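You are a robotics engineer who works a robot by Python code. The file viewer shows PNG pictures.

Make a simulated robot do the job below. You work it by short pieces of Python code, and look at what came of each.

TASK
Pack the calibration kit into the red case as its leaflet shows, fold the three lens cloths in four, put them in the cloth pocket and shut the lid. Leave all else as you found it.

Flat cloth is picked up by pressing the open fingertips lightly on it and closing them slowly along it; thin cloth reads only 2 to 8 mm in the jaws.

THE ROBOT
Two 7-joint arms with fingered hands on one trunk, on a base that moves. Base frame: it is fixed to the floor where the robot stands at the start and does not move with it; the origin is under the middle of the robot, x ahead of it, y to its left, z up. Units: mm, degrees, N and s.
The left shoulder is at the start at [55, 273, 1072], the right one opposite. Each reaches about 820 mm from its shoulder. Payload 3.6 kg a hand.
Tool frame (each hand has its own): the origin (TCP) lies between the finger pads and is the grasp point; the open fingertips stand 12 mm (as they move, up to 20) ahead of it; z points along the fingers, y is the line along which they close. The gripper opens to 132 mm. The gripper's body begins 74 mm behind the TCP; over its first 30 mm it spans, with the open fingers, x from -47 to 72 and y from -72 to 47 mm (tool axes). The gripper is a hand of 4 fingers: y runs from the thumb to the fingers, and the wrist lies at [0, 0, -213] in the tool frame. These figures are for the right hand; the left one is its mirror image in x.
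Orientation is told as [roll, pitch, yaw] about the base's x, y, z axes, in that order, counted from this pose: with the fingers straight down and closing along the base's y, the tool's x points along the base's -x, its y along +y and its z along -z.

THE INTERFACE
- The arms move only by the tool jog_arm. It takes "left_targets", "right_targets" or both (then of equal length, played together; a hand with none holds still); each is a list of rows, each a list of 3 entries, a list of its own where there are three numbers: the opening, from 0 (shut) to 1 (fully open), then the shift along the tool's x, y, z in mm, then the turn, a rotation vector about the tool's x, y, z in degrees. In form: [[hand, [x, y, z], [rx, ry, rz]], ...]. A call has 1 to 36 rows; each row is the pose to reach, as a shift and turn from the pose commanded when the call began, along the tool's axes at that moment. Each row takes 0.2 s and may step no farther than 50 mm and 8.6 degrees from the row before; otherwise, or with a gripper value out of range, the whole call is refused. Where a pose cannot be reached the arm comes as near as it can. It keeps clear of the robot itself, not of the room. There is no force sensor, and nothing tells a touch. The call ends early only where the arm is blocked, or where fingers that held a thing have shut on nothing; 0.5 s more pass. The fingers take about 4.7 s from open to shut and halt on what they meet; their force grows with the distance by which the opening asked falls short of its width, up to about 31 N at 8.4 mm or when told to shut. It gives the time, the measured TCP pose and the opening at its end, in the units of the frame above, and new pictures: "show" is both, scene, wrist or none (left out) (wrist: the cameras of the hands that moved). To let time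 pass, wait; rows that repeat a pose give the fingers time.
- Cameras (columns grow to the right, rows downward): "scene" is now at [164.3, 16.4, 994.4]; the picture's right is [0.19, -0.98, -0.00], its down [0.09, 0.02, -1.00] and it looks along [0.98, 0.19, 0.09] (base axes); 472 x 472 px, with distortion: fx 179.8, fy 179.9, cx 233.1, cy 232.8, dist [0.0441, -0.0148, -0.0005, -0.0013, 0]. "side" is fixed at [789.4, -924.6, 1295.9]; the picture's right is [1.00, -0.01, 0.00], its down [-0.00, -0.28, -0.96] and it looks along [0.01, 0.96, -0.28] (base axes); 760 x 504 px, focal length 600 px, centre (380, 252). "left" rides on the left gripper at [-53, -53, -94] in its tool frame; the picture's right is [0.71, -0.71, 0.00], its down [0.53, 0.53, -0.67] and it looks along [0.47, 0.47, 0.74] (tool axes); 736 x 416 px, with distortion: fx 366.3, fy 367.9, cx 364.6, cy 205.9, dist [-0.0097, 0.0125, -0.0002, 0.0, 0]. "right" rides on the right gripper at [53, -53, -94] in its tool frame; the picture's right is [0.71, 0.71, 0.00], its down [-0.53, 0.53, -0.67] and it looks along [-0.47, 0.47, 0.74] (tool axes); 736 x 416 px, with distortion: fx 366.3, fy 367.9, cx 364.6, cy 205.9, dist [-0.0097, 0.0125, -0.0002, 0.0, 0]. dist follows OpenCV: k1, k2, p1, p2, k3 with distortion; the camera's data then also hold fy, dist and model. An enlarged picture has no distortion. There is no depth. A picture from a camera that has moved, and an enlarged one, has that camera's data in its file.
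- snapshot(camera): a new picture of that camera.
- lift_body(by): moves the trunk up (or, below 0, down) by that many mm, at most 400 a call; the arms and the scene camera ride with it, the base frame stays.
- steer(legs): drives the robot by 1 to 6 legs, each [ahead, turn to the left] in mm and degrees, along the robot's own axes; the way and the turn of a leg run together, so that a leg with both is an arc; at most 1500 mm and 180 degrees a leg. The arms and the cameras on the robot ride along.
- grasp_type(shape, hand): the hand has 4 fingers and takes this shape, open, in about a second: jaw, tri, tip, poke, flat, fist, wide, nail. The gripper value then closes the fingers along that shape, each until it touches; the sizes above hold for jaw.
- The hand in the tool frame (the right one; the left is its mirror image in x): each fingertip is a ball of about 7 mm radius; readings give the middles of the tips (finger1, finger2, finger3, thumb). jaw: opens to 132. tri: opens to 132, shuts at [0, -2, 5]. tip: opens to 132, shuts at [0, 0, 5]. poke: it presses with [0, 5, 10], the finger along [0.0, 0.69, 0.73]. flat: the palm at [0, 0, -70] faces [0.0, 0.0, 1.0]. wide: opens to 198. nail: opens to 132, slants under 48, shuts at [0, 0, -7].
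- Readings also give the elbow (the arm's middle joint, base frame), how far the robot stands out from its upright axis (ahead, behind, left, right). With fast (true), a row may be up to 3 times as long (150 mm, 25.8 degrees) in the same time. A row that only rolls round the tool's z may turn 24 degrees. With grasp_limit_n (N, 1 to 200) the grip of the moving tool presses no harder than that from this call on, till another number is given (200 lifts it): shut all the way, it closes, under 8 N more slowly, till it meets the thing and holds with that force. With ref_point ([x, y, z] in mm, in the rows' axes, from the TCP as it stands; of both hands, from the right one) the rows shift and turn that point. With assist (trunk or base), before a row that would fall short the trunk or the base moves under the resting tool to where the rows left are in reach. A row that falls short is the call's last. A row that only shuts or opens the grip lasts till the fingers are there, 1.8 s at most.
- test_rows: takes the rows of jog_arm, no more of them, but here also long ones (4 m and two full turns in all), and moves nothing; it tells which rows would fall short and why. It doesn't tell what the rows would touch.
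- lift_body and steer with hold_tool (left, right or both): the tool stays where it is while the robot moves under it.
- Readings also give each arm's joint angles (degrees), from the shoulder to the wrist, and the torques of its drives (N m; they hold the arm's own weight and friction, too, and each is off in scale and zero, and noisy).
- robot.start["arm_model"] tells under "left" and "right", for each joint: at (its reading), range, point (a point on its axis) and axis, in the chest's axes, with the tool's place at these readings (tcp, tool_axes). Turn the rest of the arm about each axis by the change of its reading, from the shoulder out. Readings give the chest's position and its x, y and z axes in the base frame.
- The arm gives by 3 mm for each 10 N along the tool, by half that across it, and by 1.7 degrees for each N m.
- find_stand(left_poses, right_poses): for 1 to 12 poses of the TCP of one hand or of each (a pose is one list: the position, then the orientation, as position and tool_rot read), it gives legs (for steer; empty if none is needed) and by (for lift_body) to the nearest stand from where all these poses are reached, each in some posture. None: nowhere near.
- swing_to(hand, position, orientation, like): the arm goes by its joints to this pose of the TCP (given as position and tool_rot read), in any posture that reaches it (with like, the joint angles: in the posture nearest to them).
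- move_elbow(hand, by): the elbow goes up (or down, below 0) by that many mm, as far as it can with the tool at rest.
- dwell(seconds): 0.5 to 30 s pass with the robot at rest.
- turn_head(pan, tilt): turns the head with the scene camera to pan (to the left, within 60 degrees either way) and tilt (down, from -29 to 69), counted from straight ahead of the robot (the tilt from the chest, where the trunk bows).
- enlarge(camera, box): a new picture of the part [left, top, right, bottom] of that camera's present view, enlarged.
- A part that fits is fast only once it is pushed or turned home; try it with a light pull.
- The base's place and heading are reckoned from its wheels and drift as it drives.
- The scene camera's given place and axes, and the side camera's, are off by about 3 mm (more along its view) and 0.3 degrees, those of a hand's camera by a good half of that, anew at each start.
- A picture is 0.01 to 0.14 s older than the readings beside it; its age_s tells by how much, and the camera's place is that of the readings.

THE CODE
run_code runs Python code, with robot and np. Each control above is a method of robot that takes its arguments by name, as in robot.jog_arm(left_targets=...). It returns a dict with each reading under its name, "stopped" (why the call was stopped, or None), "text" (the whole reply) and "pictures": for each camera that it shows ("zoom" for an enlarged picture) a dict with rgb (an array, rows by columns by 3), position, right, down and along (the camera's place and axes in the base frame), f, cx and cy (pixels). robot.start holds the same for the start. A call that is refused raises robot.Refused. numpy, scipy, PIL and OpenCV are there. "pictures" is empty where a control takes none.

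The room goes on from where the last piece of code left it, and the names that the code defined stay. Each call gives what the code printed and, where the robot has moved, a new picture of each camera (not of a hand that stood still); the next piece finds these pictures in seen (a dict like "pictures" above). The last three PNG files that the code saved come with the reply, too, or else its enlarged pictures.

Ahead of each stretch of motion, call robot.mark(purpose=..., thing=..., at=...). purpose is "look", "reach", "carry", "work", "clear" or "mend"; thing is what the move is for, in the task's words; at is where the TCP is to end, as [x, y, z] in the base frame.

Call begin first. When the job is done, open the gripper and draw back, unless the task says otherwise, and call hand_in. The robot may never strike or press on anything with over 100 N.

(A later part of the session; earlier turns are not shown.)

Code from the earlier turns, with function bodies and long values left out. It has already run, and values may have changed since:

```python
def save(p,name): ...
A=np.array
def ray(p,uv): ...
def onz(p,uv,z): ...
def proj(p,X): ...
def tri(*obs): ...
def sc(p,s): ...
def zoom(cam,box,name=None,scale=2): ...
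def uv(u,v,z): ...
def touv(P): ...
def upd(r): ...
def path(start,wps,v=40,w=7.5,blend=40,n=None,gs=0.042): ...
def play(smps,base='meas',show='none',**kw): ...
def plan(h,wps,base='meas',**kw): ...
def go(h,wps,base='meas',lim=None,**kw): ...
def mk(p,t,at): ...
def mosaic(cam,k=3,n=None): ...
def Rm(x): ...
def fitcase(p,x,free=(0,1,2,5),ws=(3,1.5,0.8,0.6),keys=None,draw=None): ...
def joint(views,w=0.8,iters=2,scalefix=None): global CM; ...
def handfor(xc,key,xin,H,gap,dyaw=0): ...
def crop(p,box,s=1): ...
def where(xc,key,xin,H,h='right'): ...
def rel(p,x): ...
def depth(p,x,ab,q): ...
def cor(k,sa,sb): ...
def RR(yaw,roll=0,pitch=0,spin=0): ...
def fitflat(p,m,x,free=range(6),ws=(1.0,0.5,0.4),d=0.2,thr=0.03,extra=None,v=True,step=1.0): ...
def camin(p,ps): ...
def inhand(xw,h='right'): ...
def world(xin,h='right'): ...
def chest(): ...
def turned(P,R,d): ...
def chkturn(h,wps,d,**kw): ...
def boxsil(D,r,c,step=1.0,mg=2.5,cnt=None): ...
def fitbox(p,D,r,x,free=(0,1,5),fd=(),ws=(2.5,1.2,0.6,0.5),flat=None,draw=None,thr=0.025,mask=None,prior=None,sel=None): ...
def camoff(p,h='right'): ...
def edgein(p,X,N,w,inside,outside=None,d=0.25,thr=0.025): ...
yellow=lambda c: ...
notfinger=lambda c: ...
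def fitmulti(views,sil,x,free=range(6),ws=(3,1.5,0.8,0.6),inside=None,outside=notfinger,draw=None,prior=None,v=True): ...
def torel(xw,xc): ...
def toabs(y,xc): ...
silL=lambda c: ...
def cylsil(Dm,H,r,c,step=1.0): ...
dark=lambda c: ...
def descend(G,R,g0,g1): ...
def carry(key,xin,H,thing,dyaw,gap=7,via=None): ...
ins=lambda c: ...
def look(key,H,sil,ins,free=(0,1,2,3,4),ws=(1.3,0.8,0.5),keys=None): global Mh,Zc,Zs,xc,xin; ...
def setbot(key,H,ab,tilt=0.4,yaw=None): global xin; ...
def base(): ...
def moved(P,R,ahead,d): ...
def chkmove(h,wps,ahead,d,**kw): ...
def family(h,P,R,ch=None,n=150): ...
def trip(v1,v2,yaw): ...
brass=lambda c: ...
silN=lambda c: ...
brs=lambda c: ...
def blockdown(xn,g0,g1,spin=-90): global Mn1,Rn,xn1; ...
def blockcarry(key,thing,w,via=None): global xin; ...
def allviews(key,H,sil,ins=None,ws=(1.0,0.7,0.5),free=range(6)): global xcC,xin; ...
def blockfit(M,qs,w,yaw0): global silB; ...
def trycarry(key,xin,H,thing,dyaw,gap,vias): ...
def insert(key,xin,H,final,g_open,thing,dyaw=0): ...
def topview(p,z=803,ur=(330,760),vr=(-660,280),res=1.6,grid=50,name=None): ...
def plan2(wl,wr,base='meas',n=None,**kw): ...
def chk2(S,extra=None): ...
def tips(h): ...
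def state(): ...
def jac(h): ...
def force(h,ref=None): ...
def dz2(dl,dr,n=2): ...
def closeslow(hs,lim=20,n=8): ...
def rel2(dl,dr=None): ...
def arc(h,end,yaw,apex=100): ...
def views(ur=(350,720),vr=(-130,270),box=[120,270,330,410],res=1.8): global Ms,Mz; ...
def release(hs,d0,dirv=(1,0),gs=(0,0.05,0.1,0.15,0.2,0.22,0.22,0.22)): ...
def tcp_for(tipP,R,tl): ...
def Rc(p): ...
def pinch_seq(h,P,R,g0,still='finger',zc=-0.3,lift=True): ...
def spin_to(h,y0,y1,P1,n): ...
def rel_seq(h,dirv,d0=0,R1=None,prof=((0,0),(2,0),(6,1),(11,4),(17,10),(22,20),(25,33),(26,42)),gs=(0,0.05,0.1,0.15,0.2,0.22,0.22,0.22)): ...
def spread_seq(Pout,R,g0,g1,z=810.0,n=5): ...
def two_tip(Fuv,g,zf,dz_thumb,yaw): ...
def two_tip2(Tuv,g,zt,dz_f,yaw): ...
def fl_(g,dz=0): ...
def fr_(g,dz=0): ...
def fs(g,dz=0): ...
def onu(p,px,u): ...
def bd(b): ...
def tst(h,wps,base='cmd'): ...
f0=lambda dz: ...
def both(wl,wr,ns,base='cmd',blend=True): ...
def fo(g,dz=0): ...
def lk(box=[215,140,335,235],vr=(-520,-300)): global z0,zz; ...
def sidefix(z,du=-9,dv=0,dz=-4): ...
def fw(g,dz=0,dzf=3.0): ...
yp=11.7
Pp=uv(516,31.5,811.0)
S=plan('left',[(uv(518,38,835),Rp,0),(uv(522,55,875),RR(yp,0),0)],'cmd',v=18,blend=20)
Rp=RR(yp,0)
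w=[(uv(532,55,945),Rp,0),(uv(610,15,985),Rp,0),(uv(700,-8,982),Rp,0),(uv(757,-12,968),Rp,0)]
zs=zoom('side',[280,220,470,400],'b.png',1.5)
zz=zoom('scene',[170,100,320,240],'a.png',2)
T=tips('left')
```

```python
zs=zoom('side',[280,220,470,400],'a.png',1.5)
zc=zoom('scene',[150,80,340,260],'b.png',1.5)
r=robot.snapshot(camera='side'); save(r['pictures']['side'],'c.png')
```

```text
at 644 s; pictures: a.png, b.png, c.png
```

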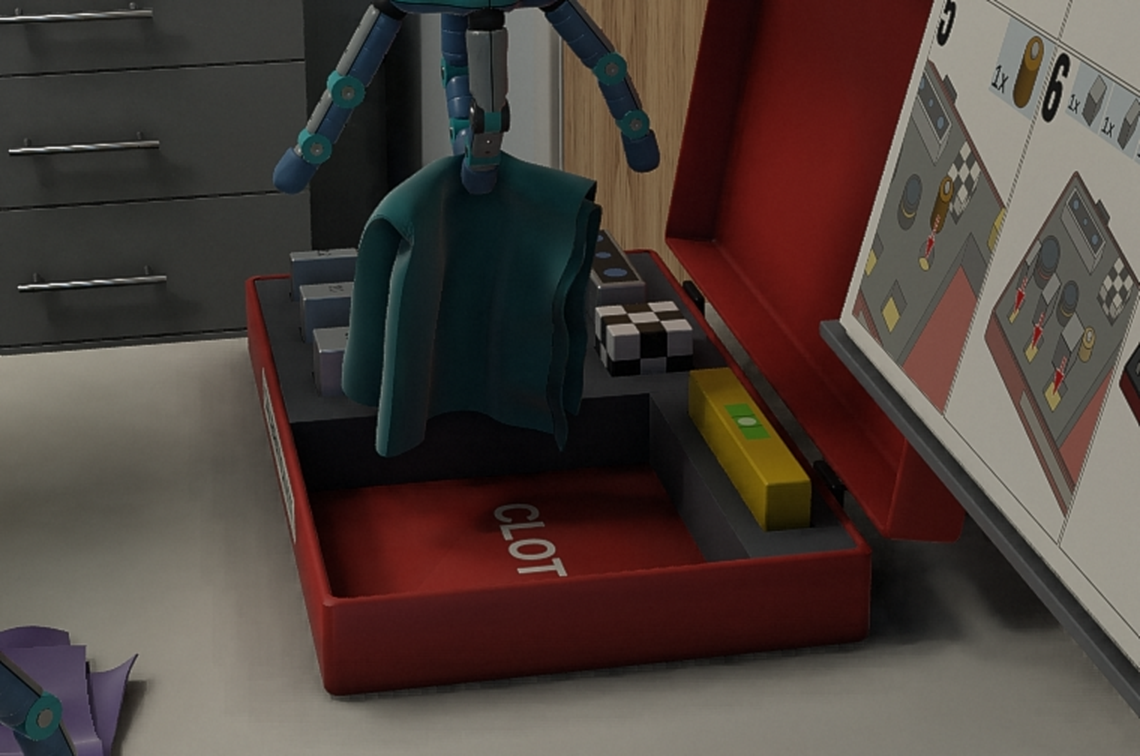

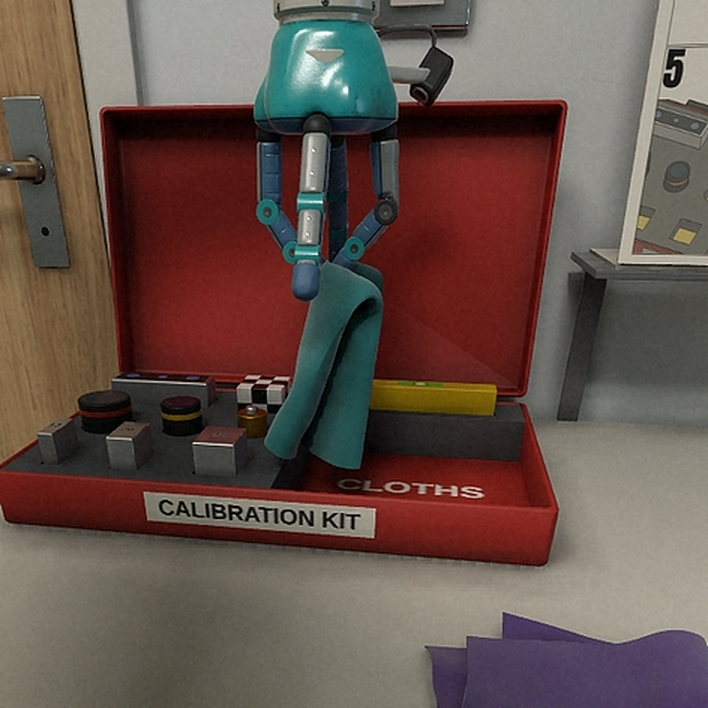

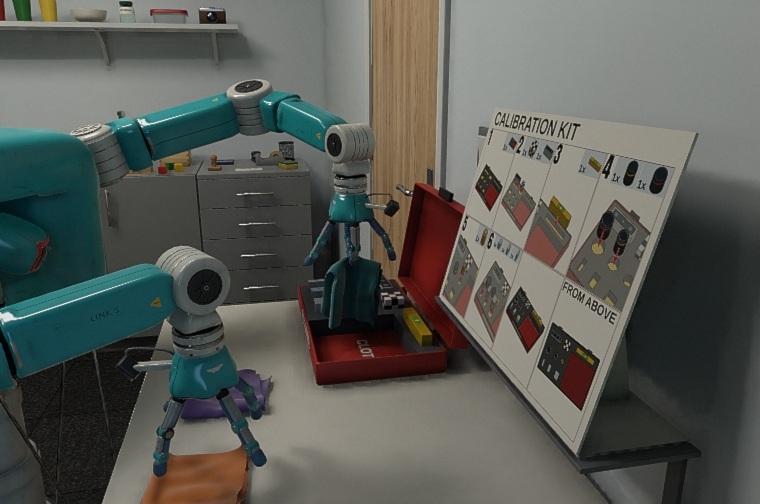

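```python
for a,b in [((272,452),(346,388)),((355,467),(385,455)),((375,290),(385,215))]:
    X,e=tri((zc,a),(zs,b)); print(touv(X).round(1),round(e,1))
for b in [(562,448),(575,412),(470,412)]:
    for v in (-20,0,20):
        o=A(zs['position']); d=ray(zs,b); d=d[1] if isinstance(d,tuple) else d
        ou,du=touv(o),touv(d); t=(v-ou[1])/du[1]; print(b,(ou+t*du).round(1))
r=robot.snapshot(camera='left'); save(sc(r['pictures']['left'],1.5),'c.png')
```

```text
Traceback (most recent call last):
  File "code238", line 2, in <module>
    X,e=tri((zc,a),(zs,b)); print(touv(X).round(1),round(e,1))
                                                   ~~~~~^^^^^
TypeError: type list doesn't define __round__ method
at 644 s; pictures: none, as the robot has not moved
```

```python
for a,b in [((272,452),(346,388)),((355,467),(385,455)),((375,290),(385,215))]:
    X,e=tri((zc,a),(zs,b)); print(touv(X).round(1),e)
for b in [(562,448),(575,412),(470,412)]:
    for v in (-20,0,20):
        o=A(zs['position']); d=ray(zs,b); d=d[1] if isinstance(d,tuple) else d
        ou,du=touv(o),touv(d); t=(v-ou[1])/du[1]; print(b,(ou+t*du).round(1))
r=robot.snapshot(camera='left'); save(sc(r['pictures']['left'],1.5),'c.png')
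```

```text
[700.6  10.7 861. ] [np.float64(3.0), np.float64(3.0)]
[710.5 -45.5 850.2] [np.float64(3.5), np.float64(3.5)]
[712.8 -53.8 963.8] [np.float64(3.1), np.float64(3.1)]
(562, 448) [796.  -20.  838.8]
(562, 448) [800.    0.  830.1]
(562, 448) [804.   20.  821.4]
(575, 412) [802.1 -20.  856. ]
(575, 412) [806.2   0.  847.6]
(575, 412) [810.3  20.  839.2]
(470, 412) [753.7 -20.  860.2]
(470, 412) [756.9   0.  851.8]
(470, 412) [760.1  20.  843.5]
at 644 s; pictures: c.png
```

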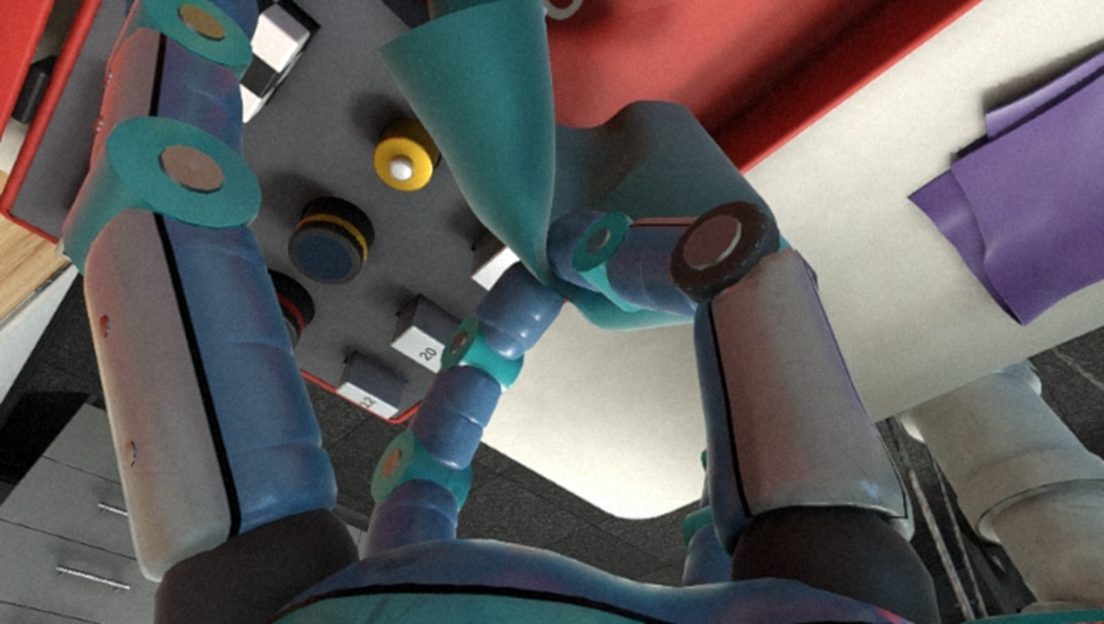

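```python
wps=[(uv(757,-14,924),RR(yp,2),None),(uv(757,-45,904),RR(yp,7),None),(uv(756,-80,884),RR(yp,12),None),(uv(755,-104,866),RR(yp,16),None),(uv(754,-119,853),RR(yp,18),None)]
print(tst('left',wps))
mk('carry','teal lens cloth',wps[-1][0])
go('left',wps,'cmd',v=14,blend=20)
state()
zs=zoom('side',[280,240,470,400],'a.png',1.5)
zc=zoom('scene',[170,110,340,260],'b.png',1.5)
```

```text
(9, 'every row is in reach')
left t 647.0 pos [762.9, 35.6, 852.0] rot [17.9, 0.2, 11.8] w 12.3 q [88.9, 35.3, -102.3, 50.8, -76.7, 85.1, -26.6] stopped None
left uv [ 754.3 -119.8  852. ] cmd z 853.0 w 12.3 [[-76.4, -0.4, 4.4], [-0.1, 5.0, -0.4], [82.8, 0.7, 1.1], [0.3, -8.7, 3.2]] [17.09, 4.88, 4.16, -2.43, -0.05, 0.2, -0.01]
right uv [ 511.4 -381.8  856.2] cmd z 858.2 w 129.4 [[92.7, -0.2, -5.4], [-0.6, 70.8, 4.6], [-95.5, -0.4, -7.8], [-0.8, -70.4, 5.7]] [14.55, 3.85, 4.8, 2.15, -0.06, -0.15, -0.07]
at 648 s; pictures: scene, left, side, a.png, b.png
```

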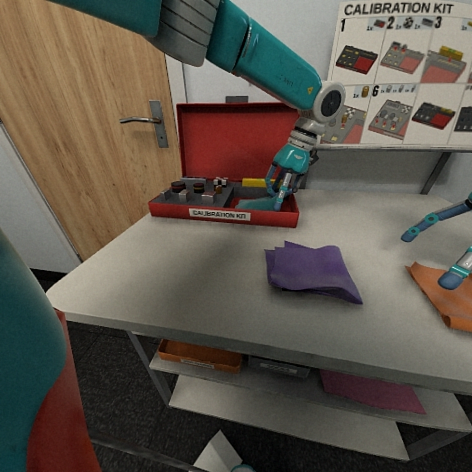

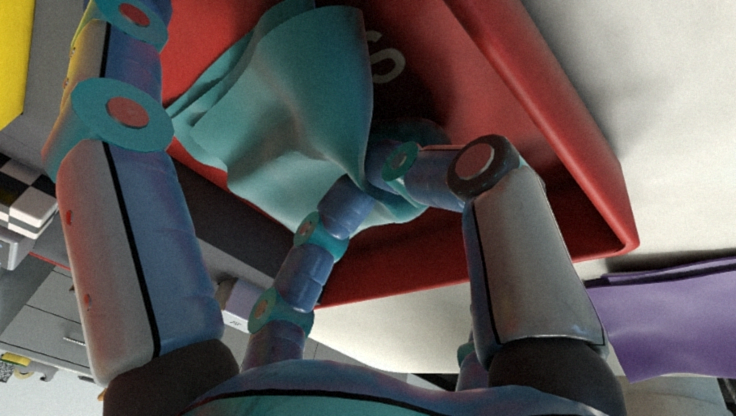

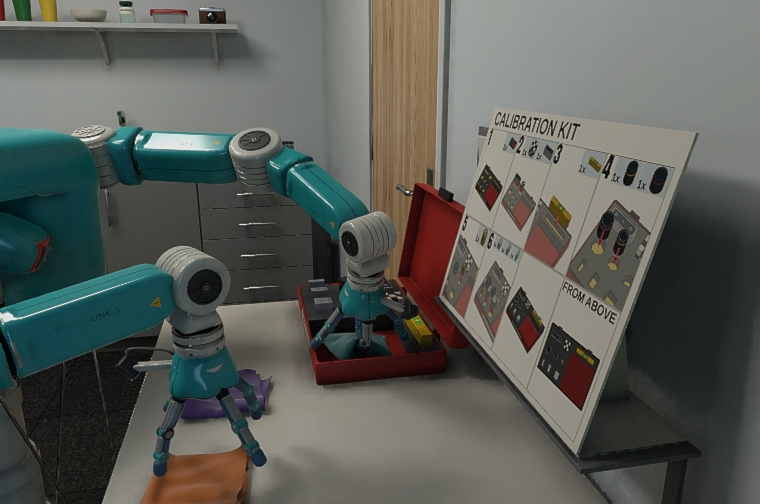

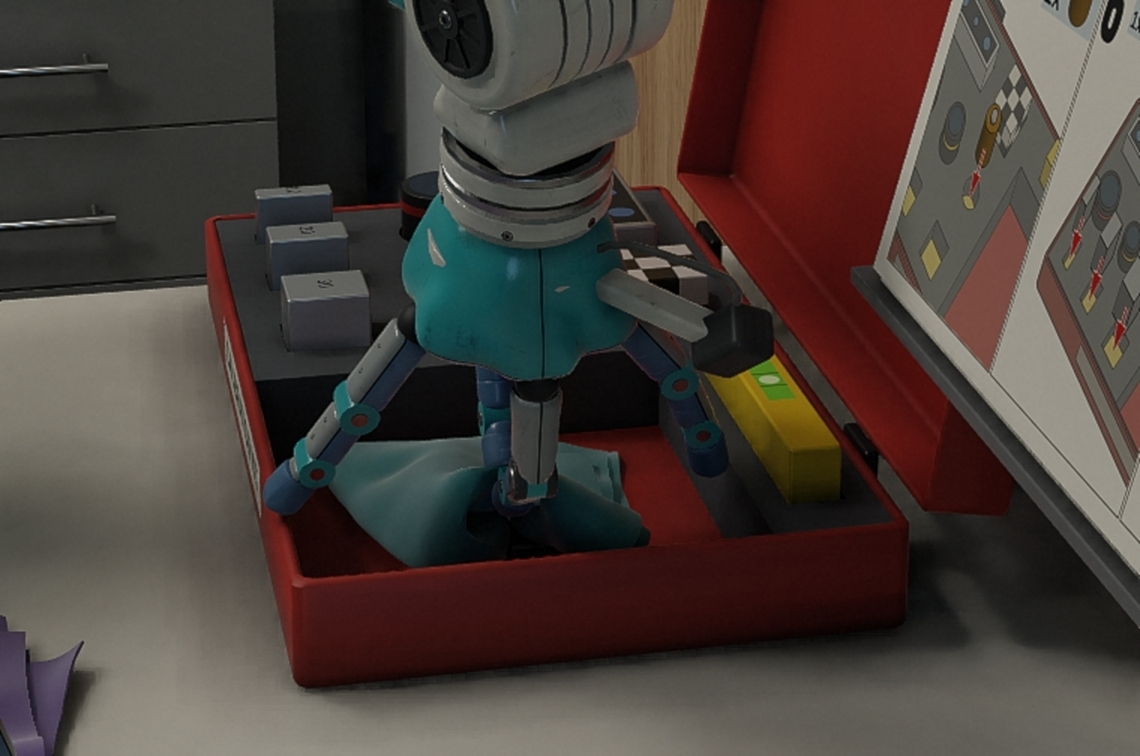

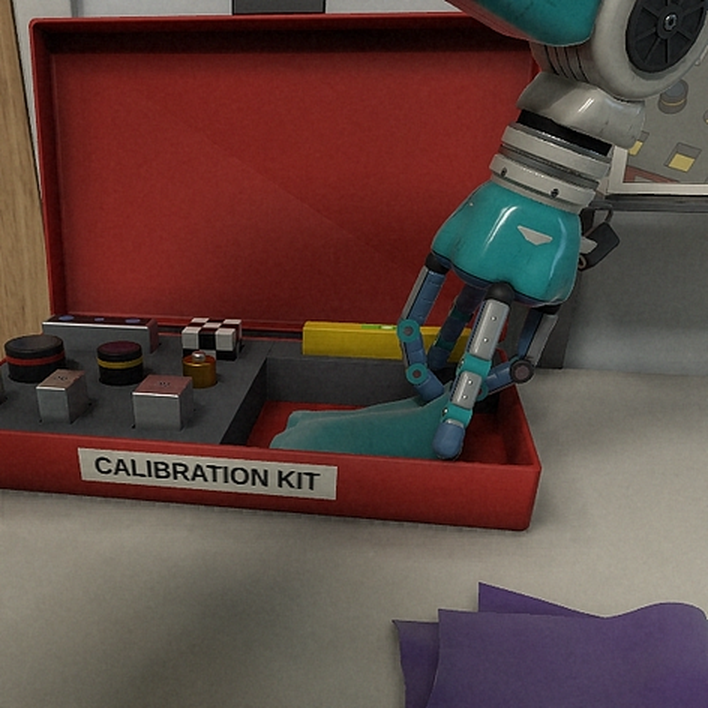

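```python
pl=mosaic('left',2)
im=topview(pl,z=808,ur=(640,900),vr=(-200,60),res=3,grid=20,name='a.png')
save(pl,'b.png')
```

```text
at 648 s; pictures: a.png, b.png
```

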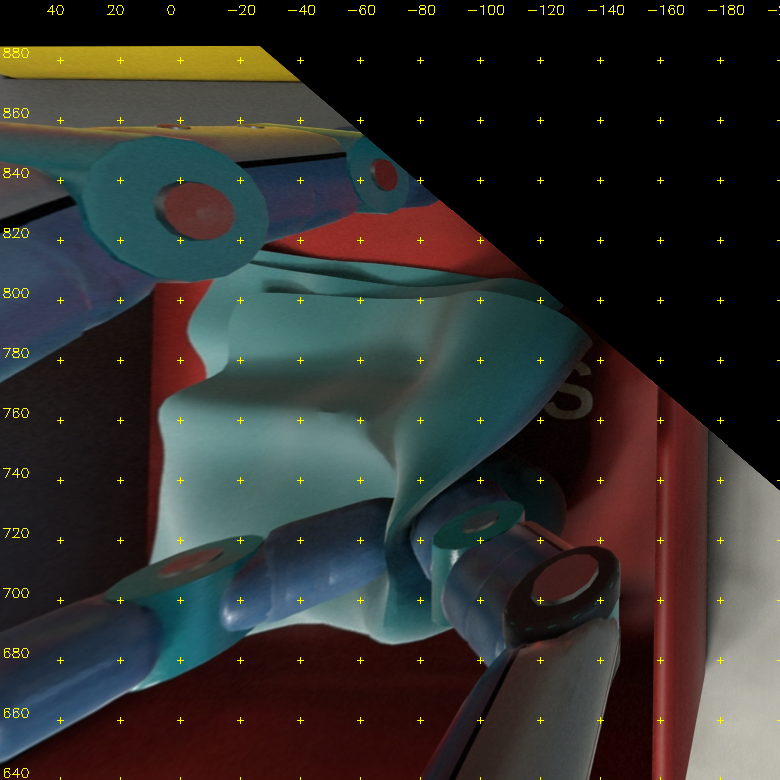

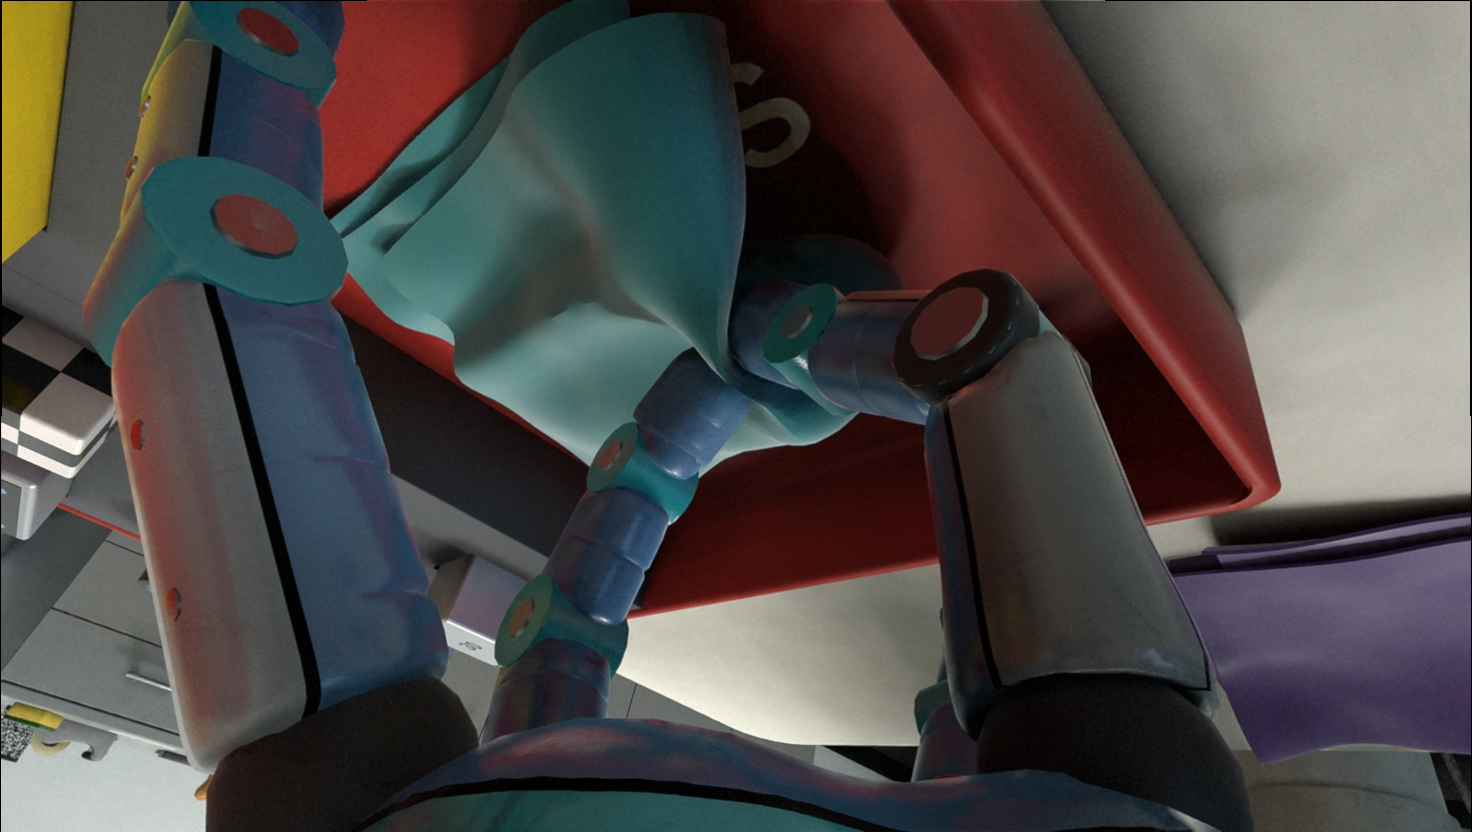

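```python
R18=RR(yp,18)
S=[(uv(754,-124,854),R18,0),(uv(754,-129,855),R18,0),(uv(754,-131,856),R18,0.05),(uv(754,-132,856),R18,0.10),(uv(754,-133,857),R18,0.15),(uv(754,-135,859),R18,0.2),(uv(754,-137,864),RR(yp,17),0.22),(uv(753,-140,874),RR(yp,15),0.22)]
S+=path(S[-1],[(uv(745,-148,905),RR(yp,10),0.22),(uv(640,-195,905),RR(yp,4),0.22),(uv(524,-229,862),RR(yp,1),0.22)],v=32,blend=40)
mk('clear','teal lens cloth',S[8][0])
play({'left':S[:10]},'cmd')
mk('reach','purple lens cloth',S[-1][0])
play({'left':S[10:]},'cmd')
state()
zs=zoom('side',[280,280,470,400],'a.png',1.5)
pl=mosaic('left',2)
im=topview(pl,z=808,ur=(420,640),vr=(-290,-70),res=3.5,grid=20,name='b.png')
zc=zoom('scene',[230,190,390,320],'c.png',1.5)
```

```text
left t 650.1 pos [756.0, 3.9, 900.0] rot [9.8, 0.1, 11.7] w 28.6 q [93.2, 40.4, -98.2, 59.5, -74.6, 83.1, -22.6] stopped None
left t 652.2 pos [559.4, -118.0, 861.1] rot [1.2, 0.0, 11.7] w 28.6 q [96.7, 33.9, -98.6, 95.7, -82.1, 66.6, 20.6] stopped None
left uv [ 523.8 -229.   861.1] cmd z 862.0 w 28.6 [[-96.0, 0.1, -8.5], [0.2, 21.2, 4.9], [92.2, 0.4, -6.4], [-0.6, -21.1, 4.6]] [14.4, 4.21, 5.39, -0.86, -0.03, -0.05, -0.01]
right uv [ 511.7 -381.9  856.3] cmd z 858.2 w 129.4 [[92.7, -0.2, -5.4], [-0.6, 70.8, 4.6], [-95.5, -0.4, -7.8], [-0.8, -70.4, 5.7]] [14.34, 4.05, 5.05, 2.5, -0.1, -0.16, -0.07]
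at 652 s; pictures: scene, left, side, a.png, b.png, c.png
```

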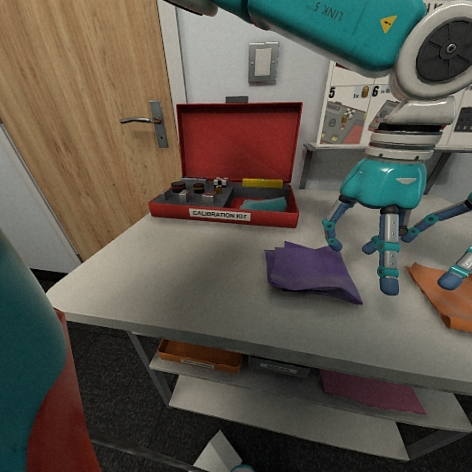

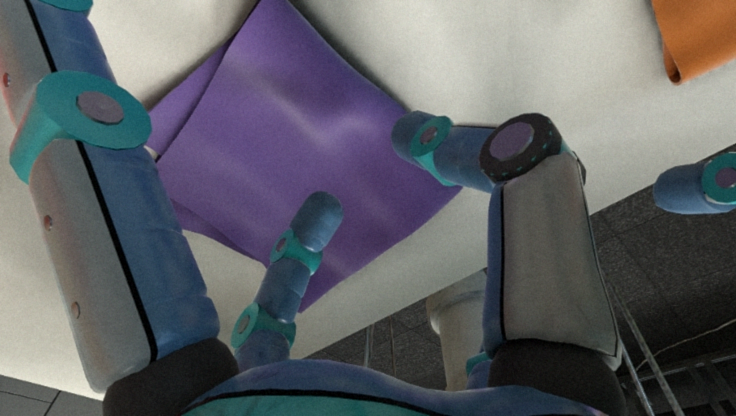

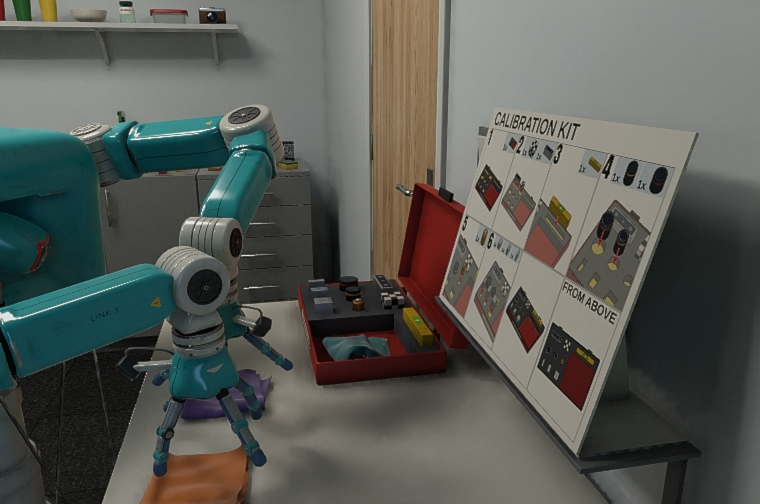

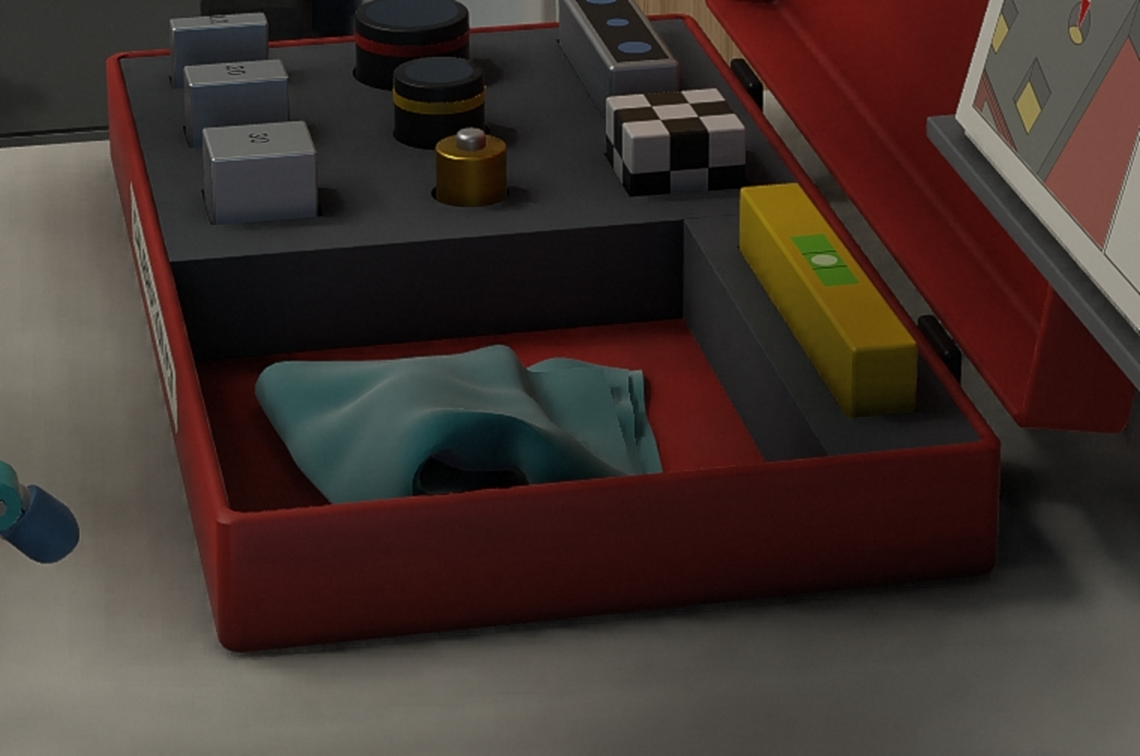

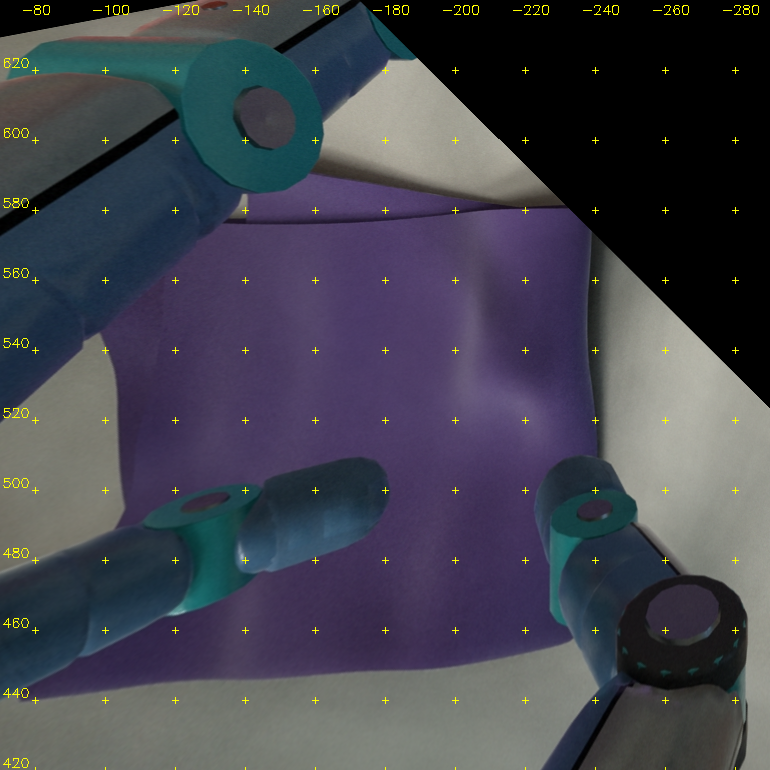

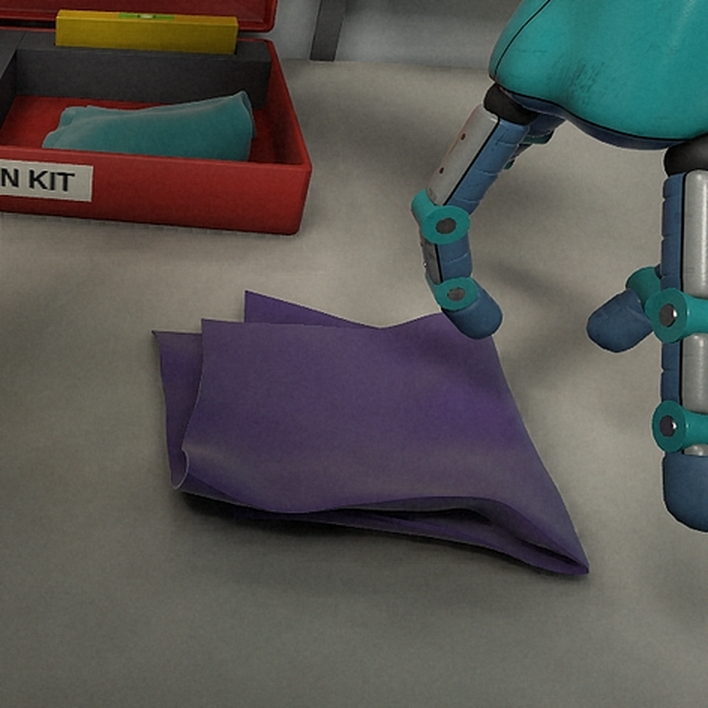

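```python
zs=zoom('side',[305,315,415,385],'a.png',1.5)
zc=zoom('scene',[225,175,305,230],'b.png',2)
print(zs['rgb'].shape,zc['rgb'].shape)
```

```text
(756, 1140, 3) (944, 944, 3)
at 652 s; pictures: a.png, b.png
```

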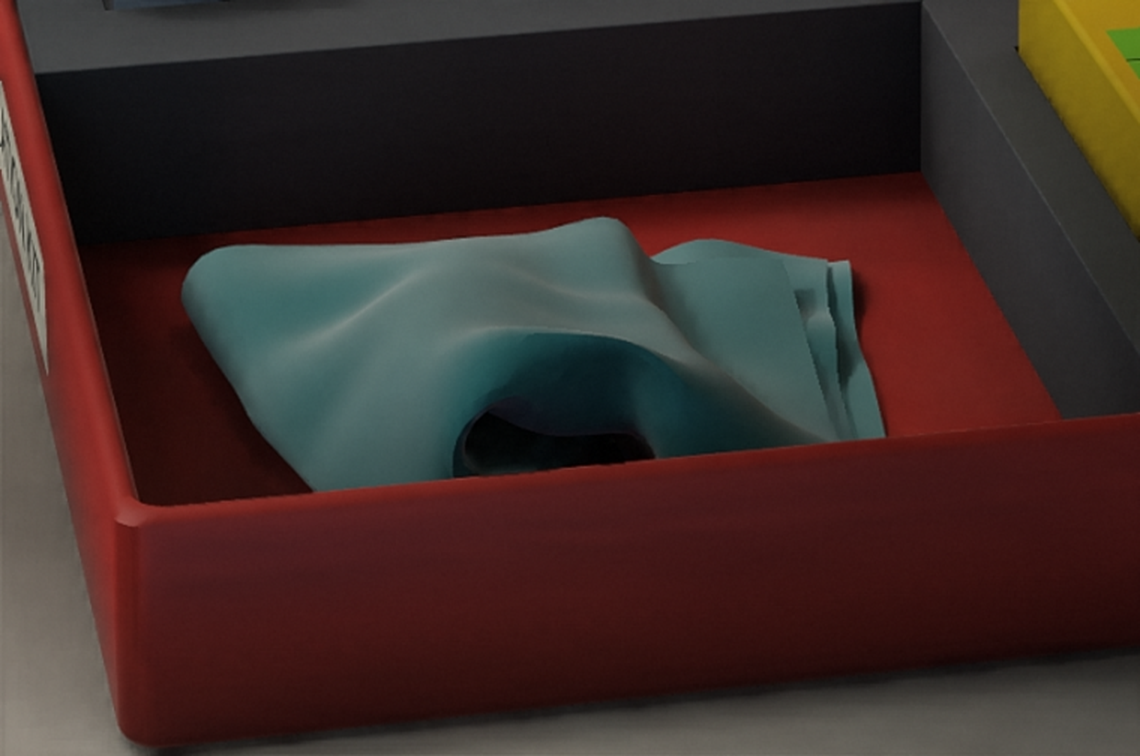

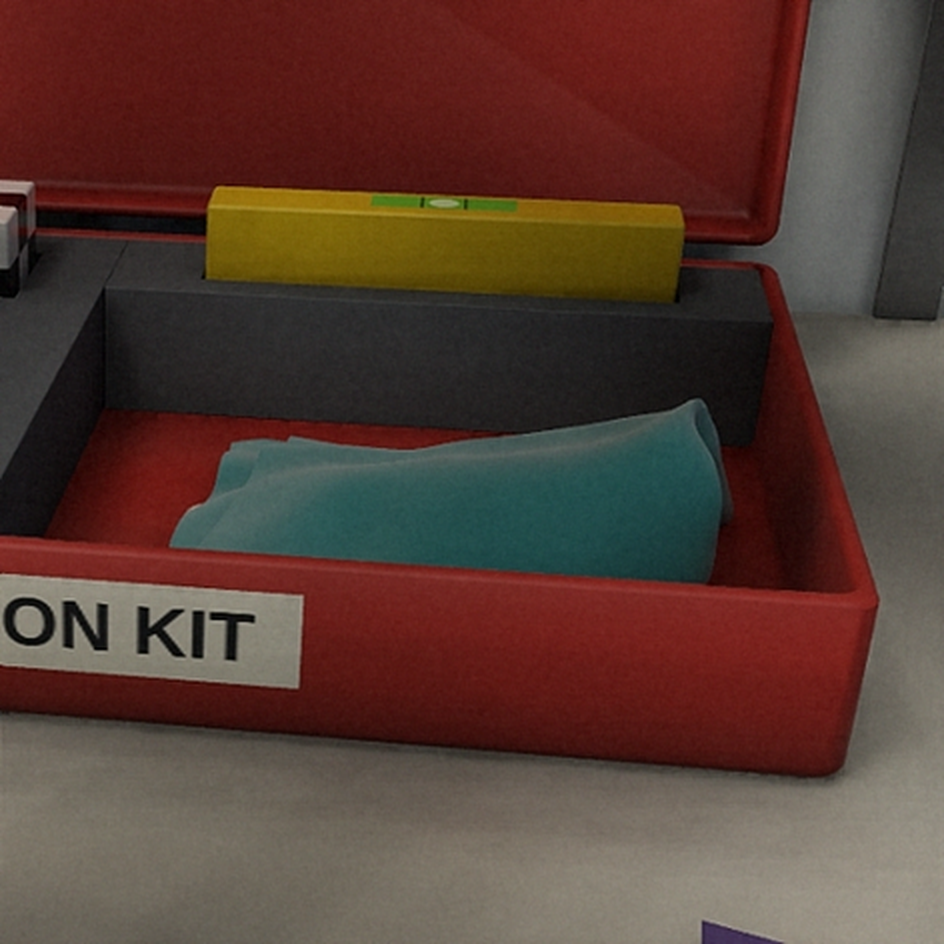

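```python
for nm,a,b in [('archtop',(697,400),(560,334)),('far-left corner',(232,442),(848,262)),('rim NR',(873,600),(125,512)),('floor FL',(103,410),(920,172)),('foam FL',(106,288),(921,2))]:
    X,e=tri((zc,a),(zs,b)); print(nm,touv(X).round(1),np.round(e,1))
def onv(p,px,v):
    o=A(p['position']); d=ray(p,px); d=d[1] if isinstance(d,tuple) else d
    ou,du=touv(o),touv(d); t=(v-ou[1])/du[1]; return (ou+t*du)
for b in [(455,470),(465,430),(500,400),(470,345),(560,334),(640,345),(700,375),(820,438),(652,455),(315,490)]:
    print(b,onv(zs,b,-130).round(1))
for b in [(185,295),(250,415),(315,490),(848,262),(883,435),(790,262),(650,260),(610,218)]:
    print(b,touv(onz(zs,b,811)).round(1))
```

```text
archtop [ 745.2 -146.   857.9] [3.2 3.2]
far-left corner [818.8 -34.  813. ] [4.2 4.2]
rim NR [ 669.7 -175.2  847.2] [4.2 4.2]
floor FL [841.9   5.5 811.7] [4.7 4.7]
foam FL [841.9   4.7 847. ] [4.6 4.6]
(455, 470) [ 731.  -130.   830.7]
(465, 430) [ 732.7 -130.   837.8]
(500, 400) [ 738.7 -130.   842.6]
(470, 345) [ 733.8 -130.   853.1]
(560, 334) [ 749.  -130.   853.6]
(640, 345) [ 762.5 -130.   850.3]
(700, 375) [ 772.7 -130.   843.8]
(820, 438) [ 793.3 -130.   830.2]
(652, 455) [ 764.4 -130.   830. ]
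(315, 490) [ 707.4 -130.   829.4]
(185, 295) [699.9  -8.7 811. ]
(250, 415) [705.1 -61.4 811. ]
(315, 490) [712.2 -93.  811. ]
(848, 262) [823.  -20.1 811. ]
(883, 435) [813.  -92.7 811. ]
(790, 262) [812.4 -17.8 811. ]
(650, 260) [786.9 -11.4 811. ]
(610, 218) [783.2   9.  811. ]
at 652 s; pictures: none, as the robot has not moved
```

```python
yq=-78.3
wps=[(uv(580,-195,885),RR(-2),0.27),(uv(690,-145,892),RR(-50),0.42),(uv(758,-122,880),RR(yq),0.52)]
print(tst('left',wps+[(uv(758,-122,812),RR(yq),0.52)]))
mk('mend','teal lens cloth',wps[-1][0])
go('left',wps,'cmd',v=32,blend=50)
state()
pl=mosaic('left',2)
im=topview(pl,z=811,ur=(650,890),vr=(-210,40),res=3.2,grid=20,name='a.png')
save(pl,'b.png')
zs=zoom('side',[280,250,470,400],'c.png',1.5)
```

```text
(18, 'every row is in reach')
left t 655.7 pos [767.4, 33.8, 878.4] rot [-0.2, 0.2, -78.6] w 67.8 q [86.3, 50.1, -91.5, 67.6, -78.1, 74.6, -114.7] stopped None
left uv [ 758.3 -122.5  878.4] cmd z 880.0 w 67.8 [[-96.0, 0.1, -8.5], [-0.2, 39.5, 4.6], [92.2, 0.4, -6.4], [0.3, -40.6, 4.4]] [15.77, 4.7, 5.33, -1.31, 0.03, -0.05, -0.01]
right uv [ 511.7 -381.9  856.2] cmd z 858.2 w 129.4 [[92.7, -0.2, -5.4], [-0.6, 70.8, 4.6], [-95.5, -0.4, -7.8], [-0.8, -70.4, 5.7]] [14.24, 3.74, 4.95, 2.42, -0.1, -0.16, -0.06]
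at 656 s; pictures: scene, left, side, a.png, b.png, c.png
```

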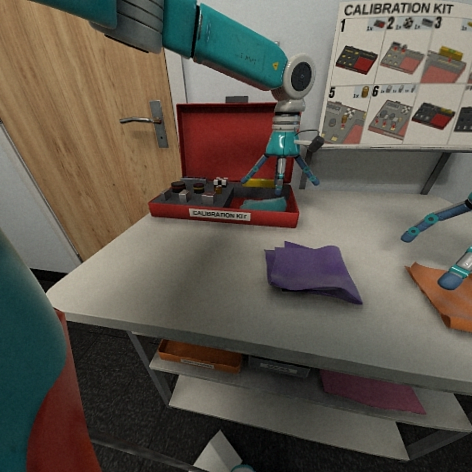

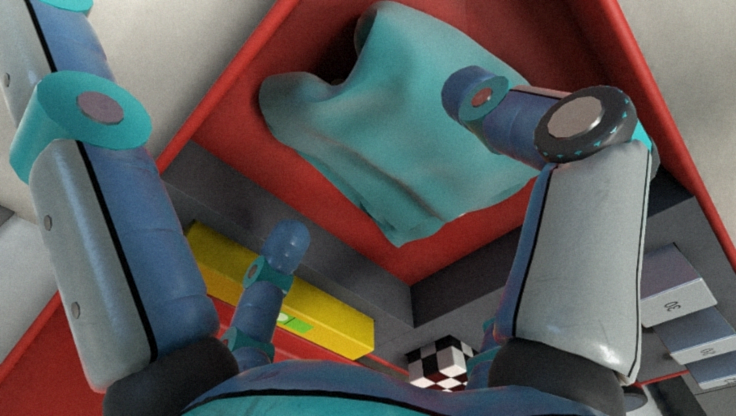

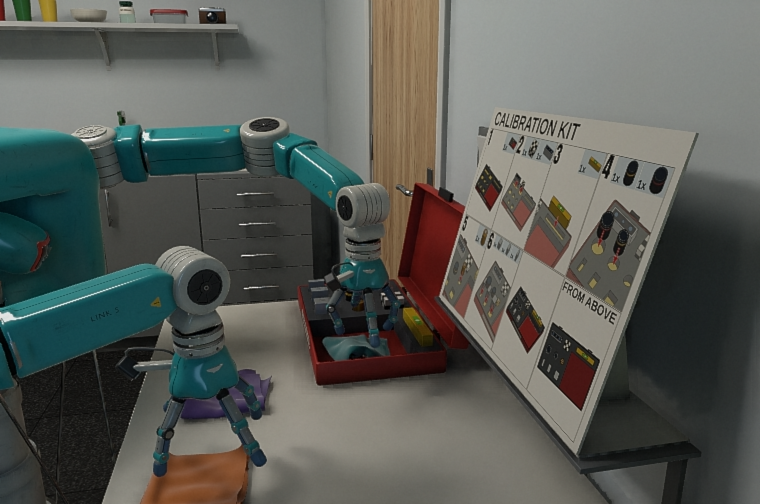

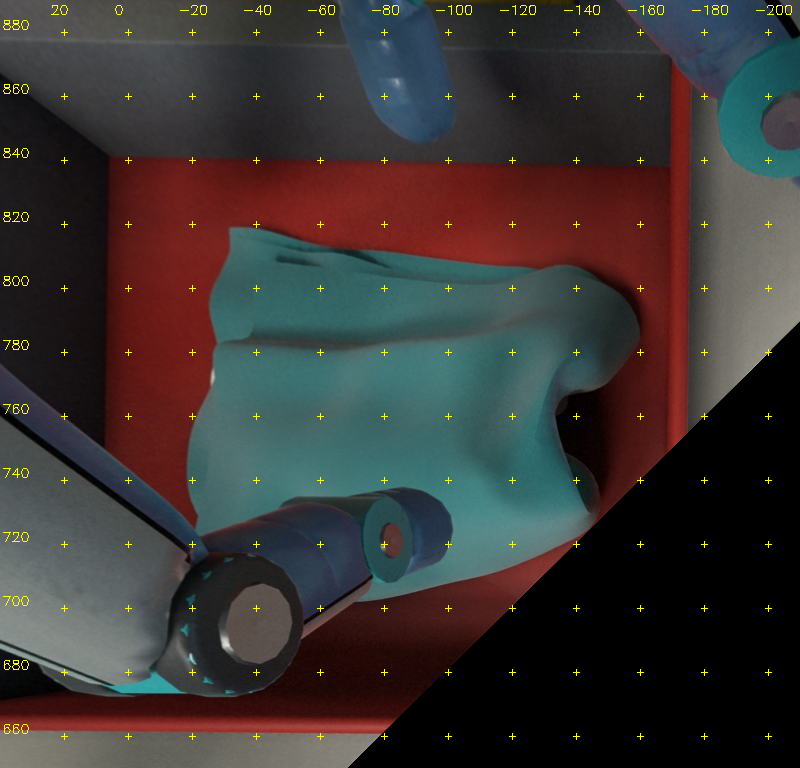

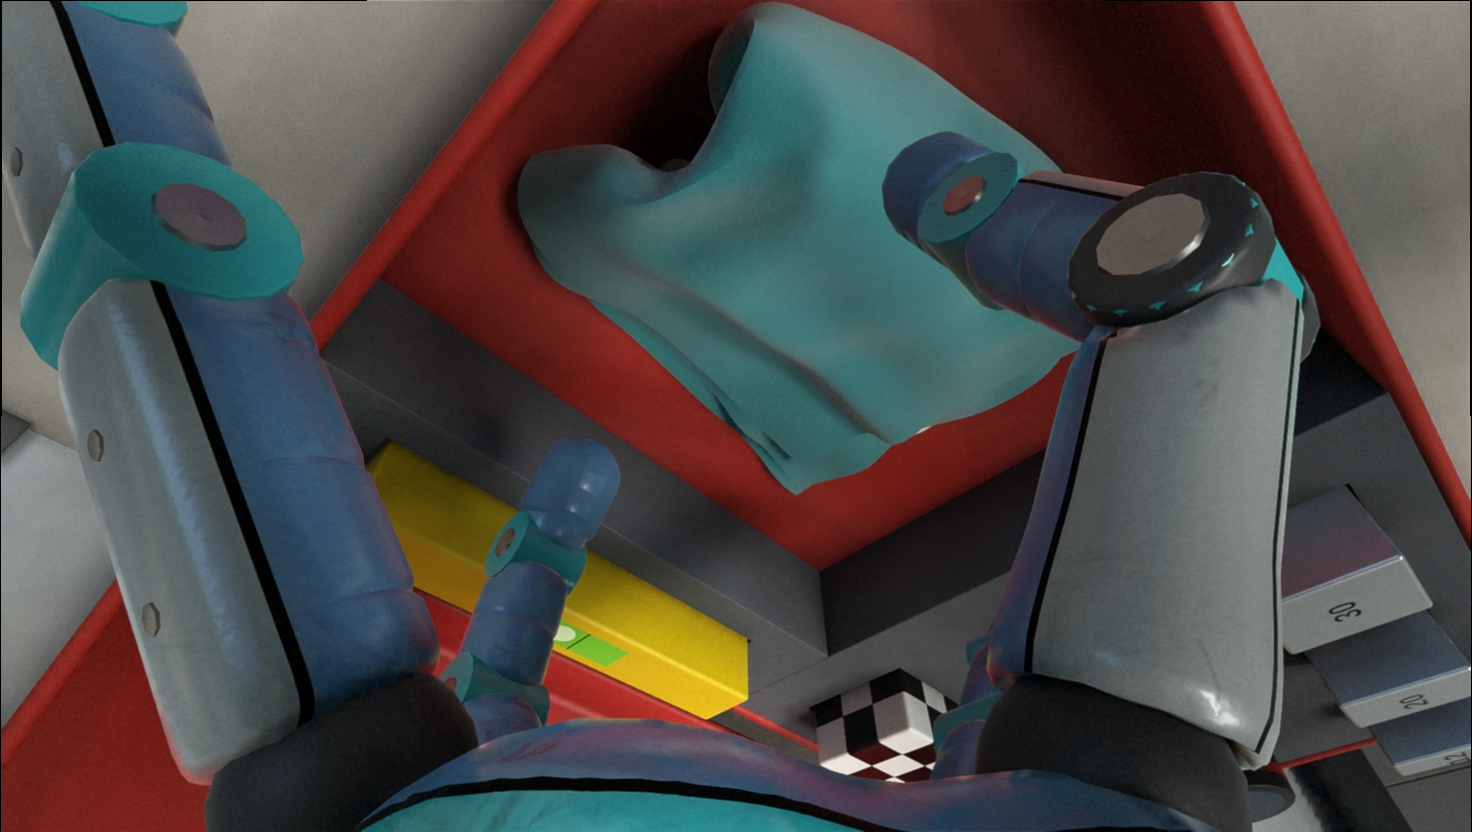

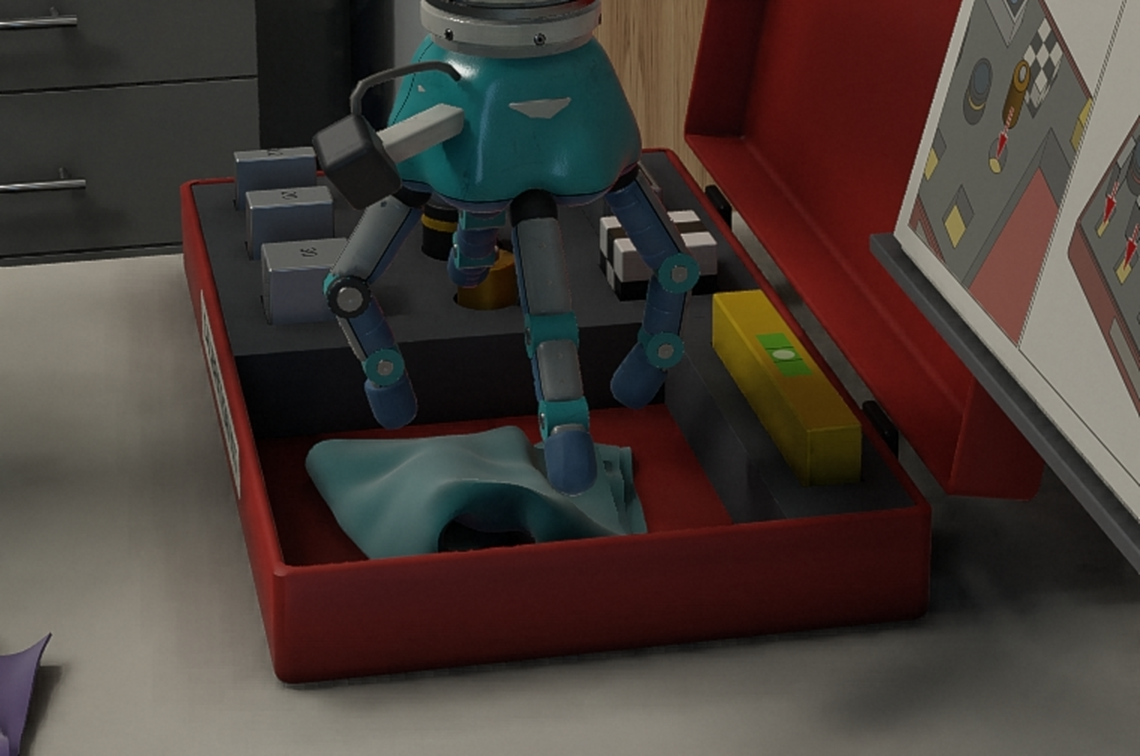

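```python
Rq=RR(yq-14)
c=(757,-120)
S=plan('left',[(uv(*c,850),Rq,0.53),(uv(*c,830),Rq,0.53)],'cmd',v=18,blend=0)
S+=[(uv(*c,z),Rq,g) for z,g in [(823,0.53),(819,0.53),(817,0.53),(816.5,0.53)]]
S+=[(uv(c[0]+0.25*i,c[1],816.5),Rq,0.53+0.03*i) for i in range(1,8)]
S+=[(uv(c[0]+2,c[1],z),Rq,g) for z,g in [(818,0.75),(824,0.76),(838,0.76),(858,0.76),(872,0.76),(878,0.76)]]
print(len(S))
mk('mend','teal lens cloth',uv(*c,816.5))
play({'left':S},'cmd')
state()
pl=mosaic('left',2)
im=topview(pl,z=811,ur=(650,890),vr=(-210,40),res=3.2,grid=20,name='a.png')
zs=zoom('side',[300,300,420,390],'c.png',1.5)
zc=zoom('scene',[225,165,315,235],'b.png',1.5)
```

```text
22
left t 660.9 pos [767.8, 36.5, 877.5] rot [-0.1, -0.1, -92.1] w 96.9 q [86.1, 50.6, -91.7, 68.0, -78.1, 74.0, -128.4] stopped None
left uv [ 759.2 -120.   877.5] cmd z 878.0 w 96.9 [[-95.5, -0.1, -9.5], [0.2, 56.2, 5.6], [96.2, 0.2, -9.5], [0.2, -56.0, 4.1]] [16.2, 5.0, 5.4, -1.32, 0.01, 0.05, 0.03]
right uv [ 511.7 -381.8  856.2] cmd z 858.2 w 129.4 [[92.7, -0.2, -5.4], [-0.6, 70.8, 4.6], [-95.5, -0.4, -7.8], [-0.8, -70.4, 5.7]] [14.32, 3.64, 4.99, 2.3, -0.04, -0.14, -0.08]
at 661 s; pictures: scene, left, side, a.png, c.png, b.png
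```

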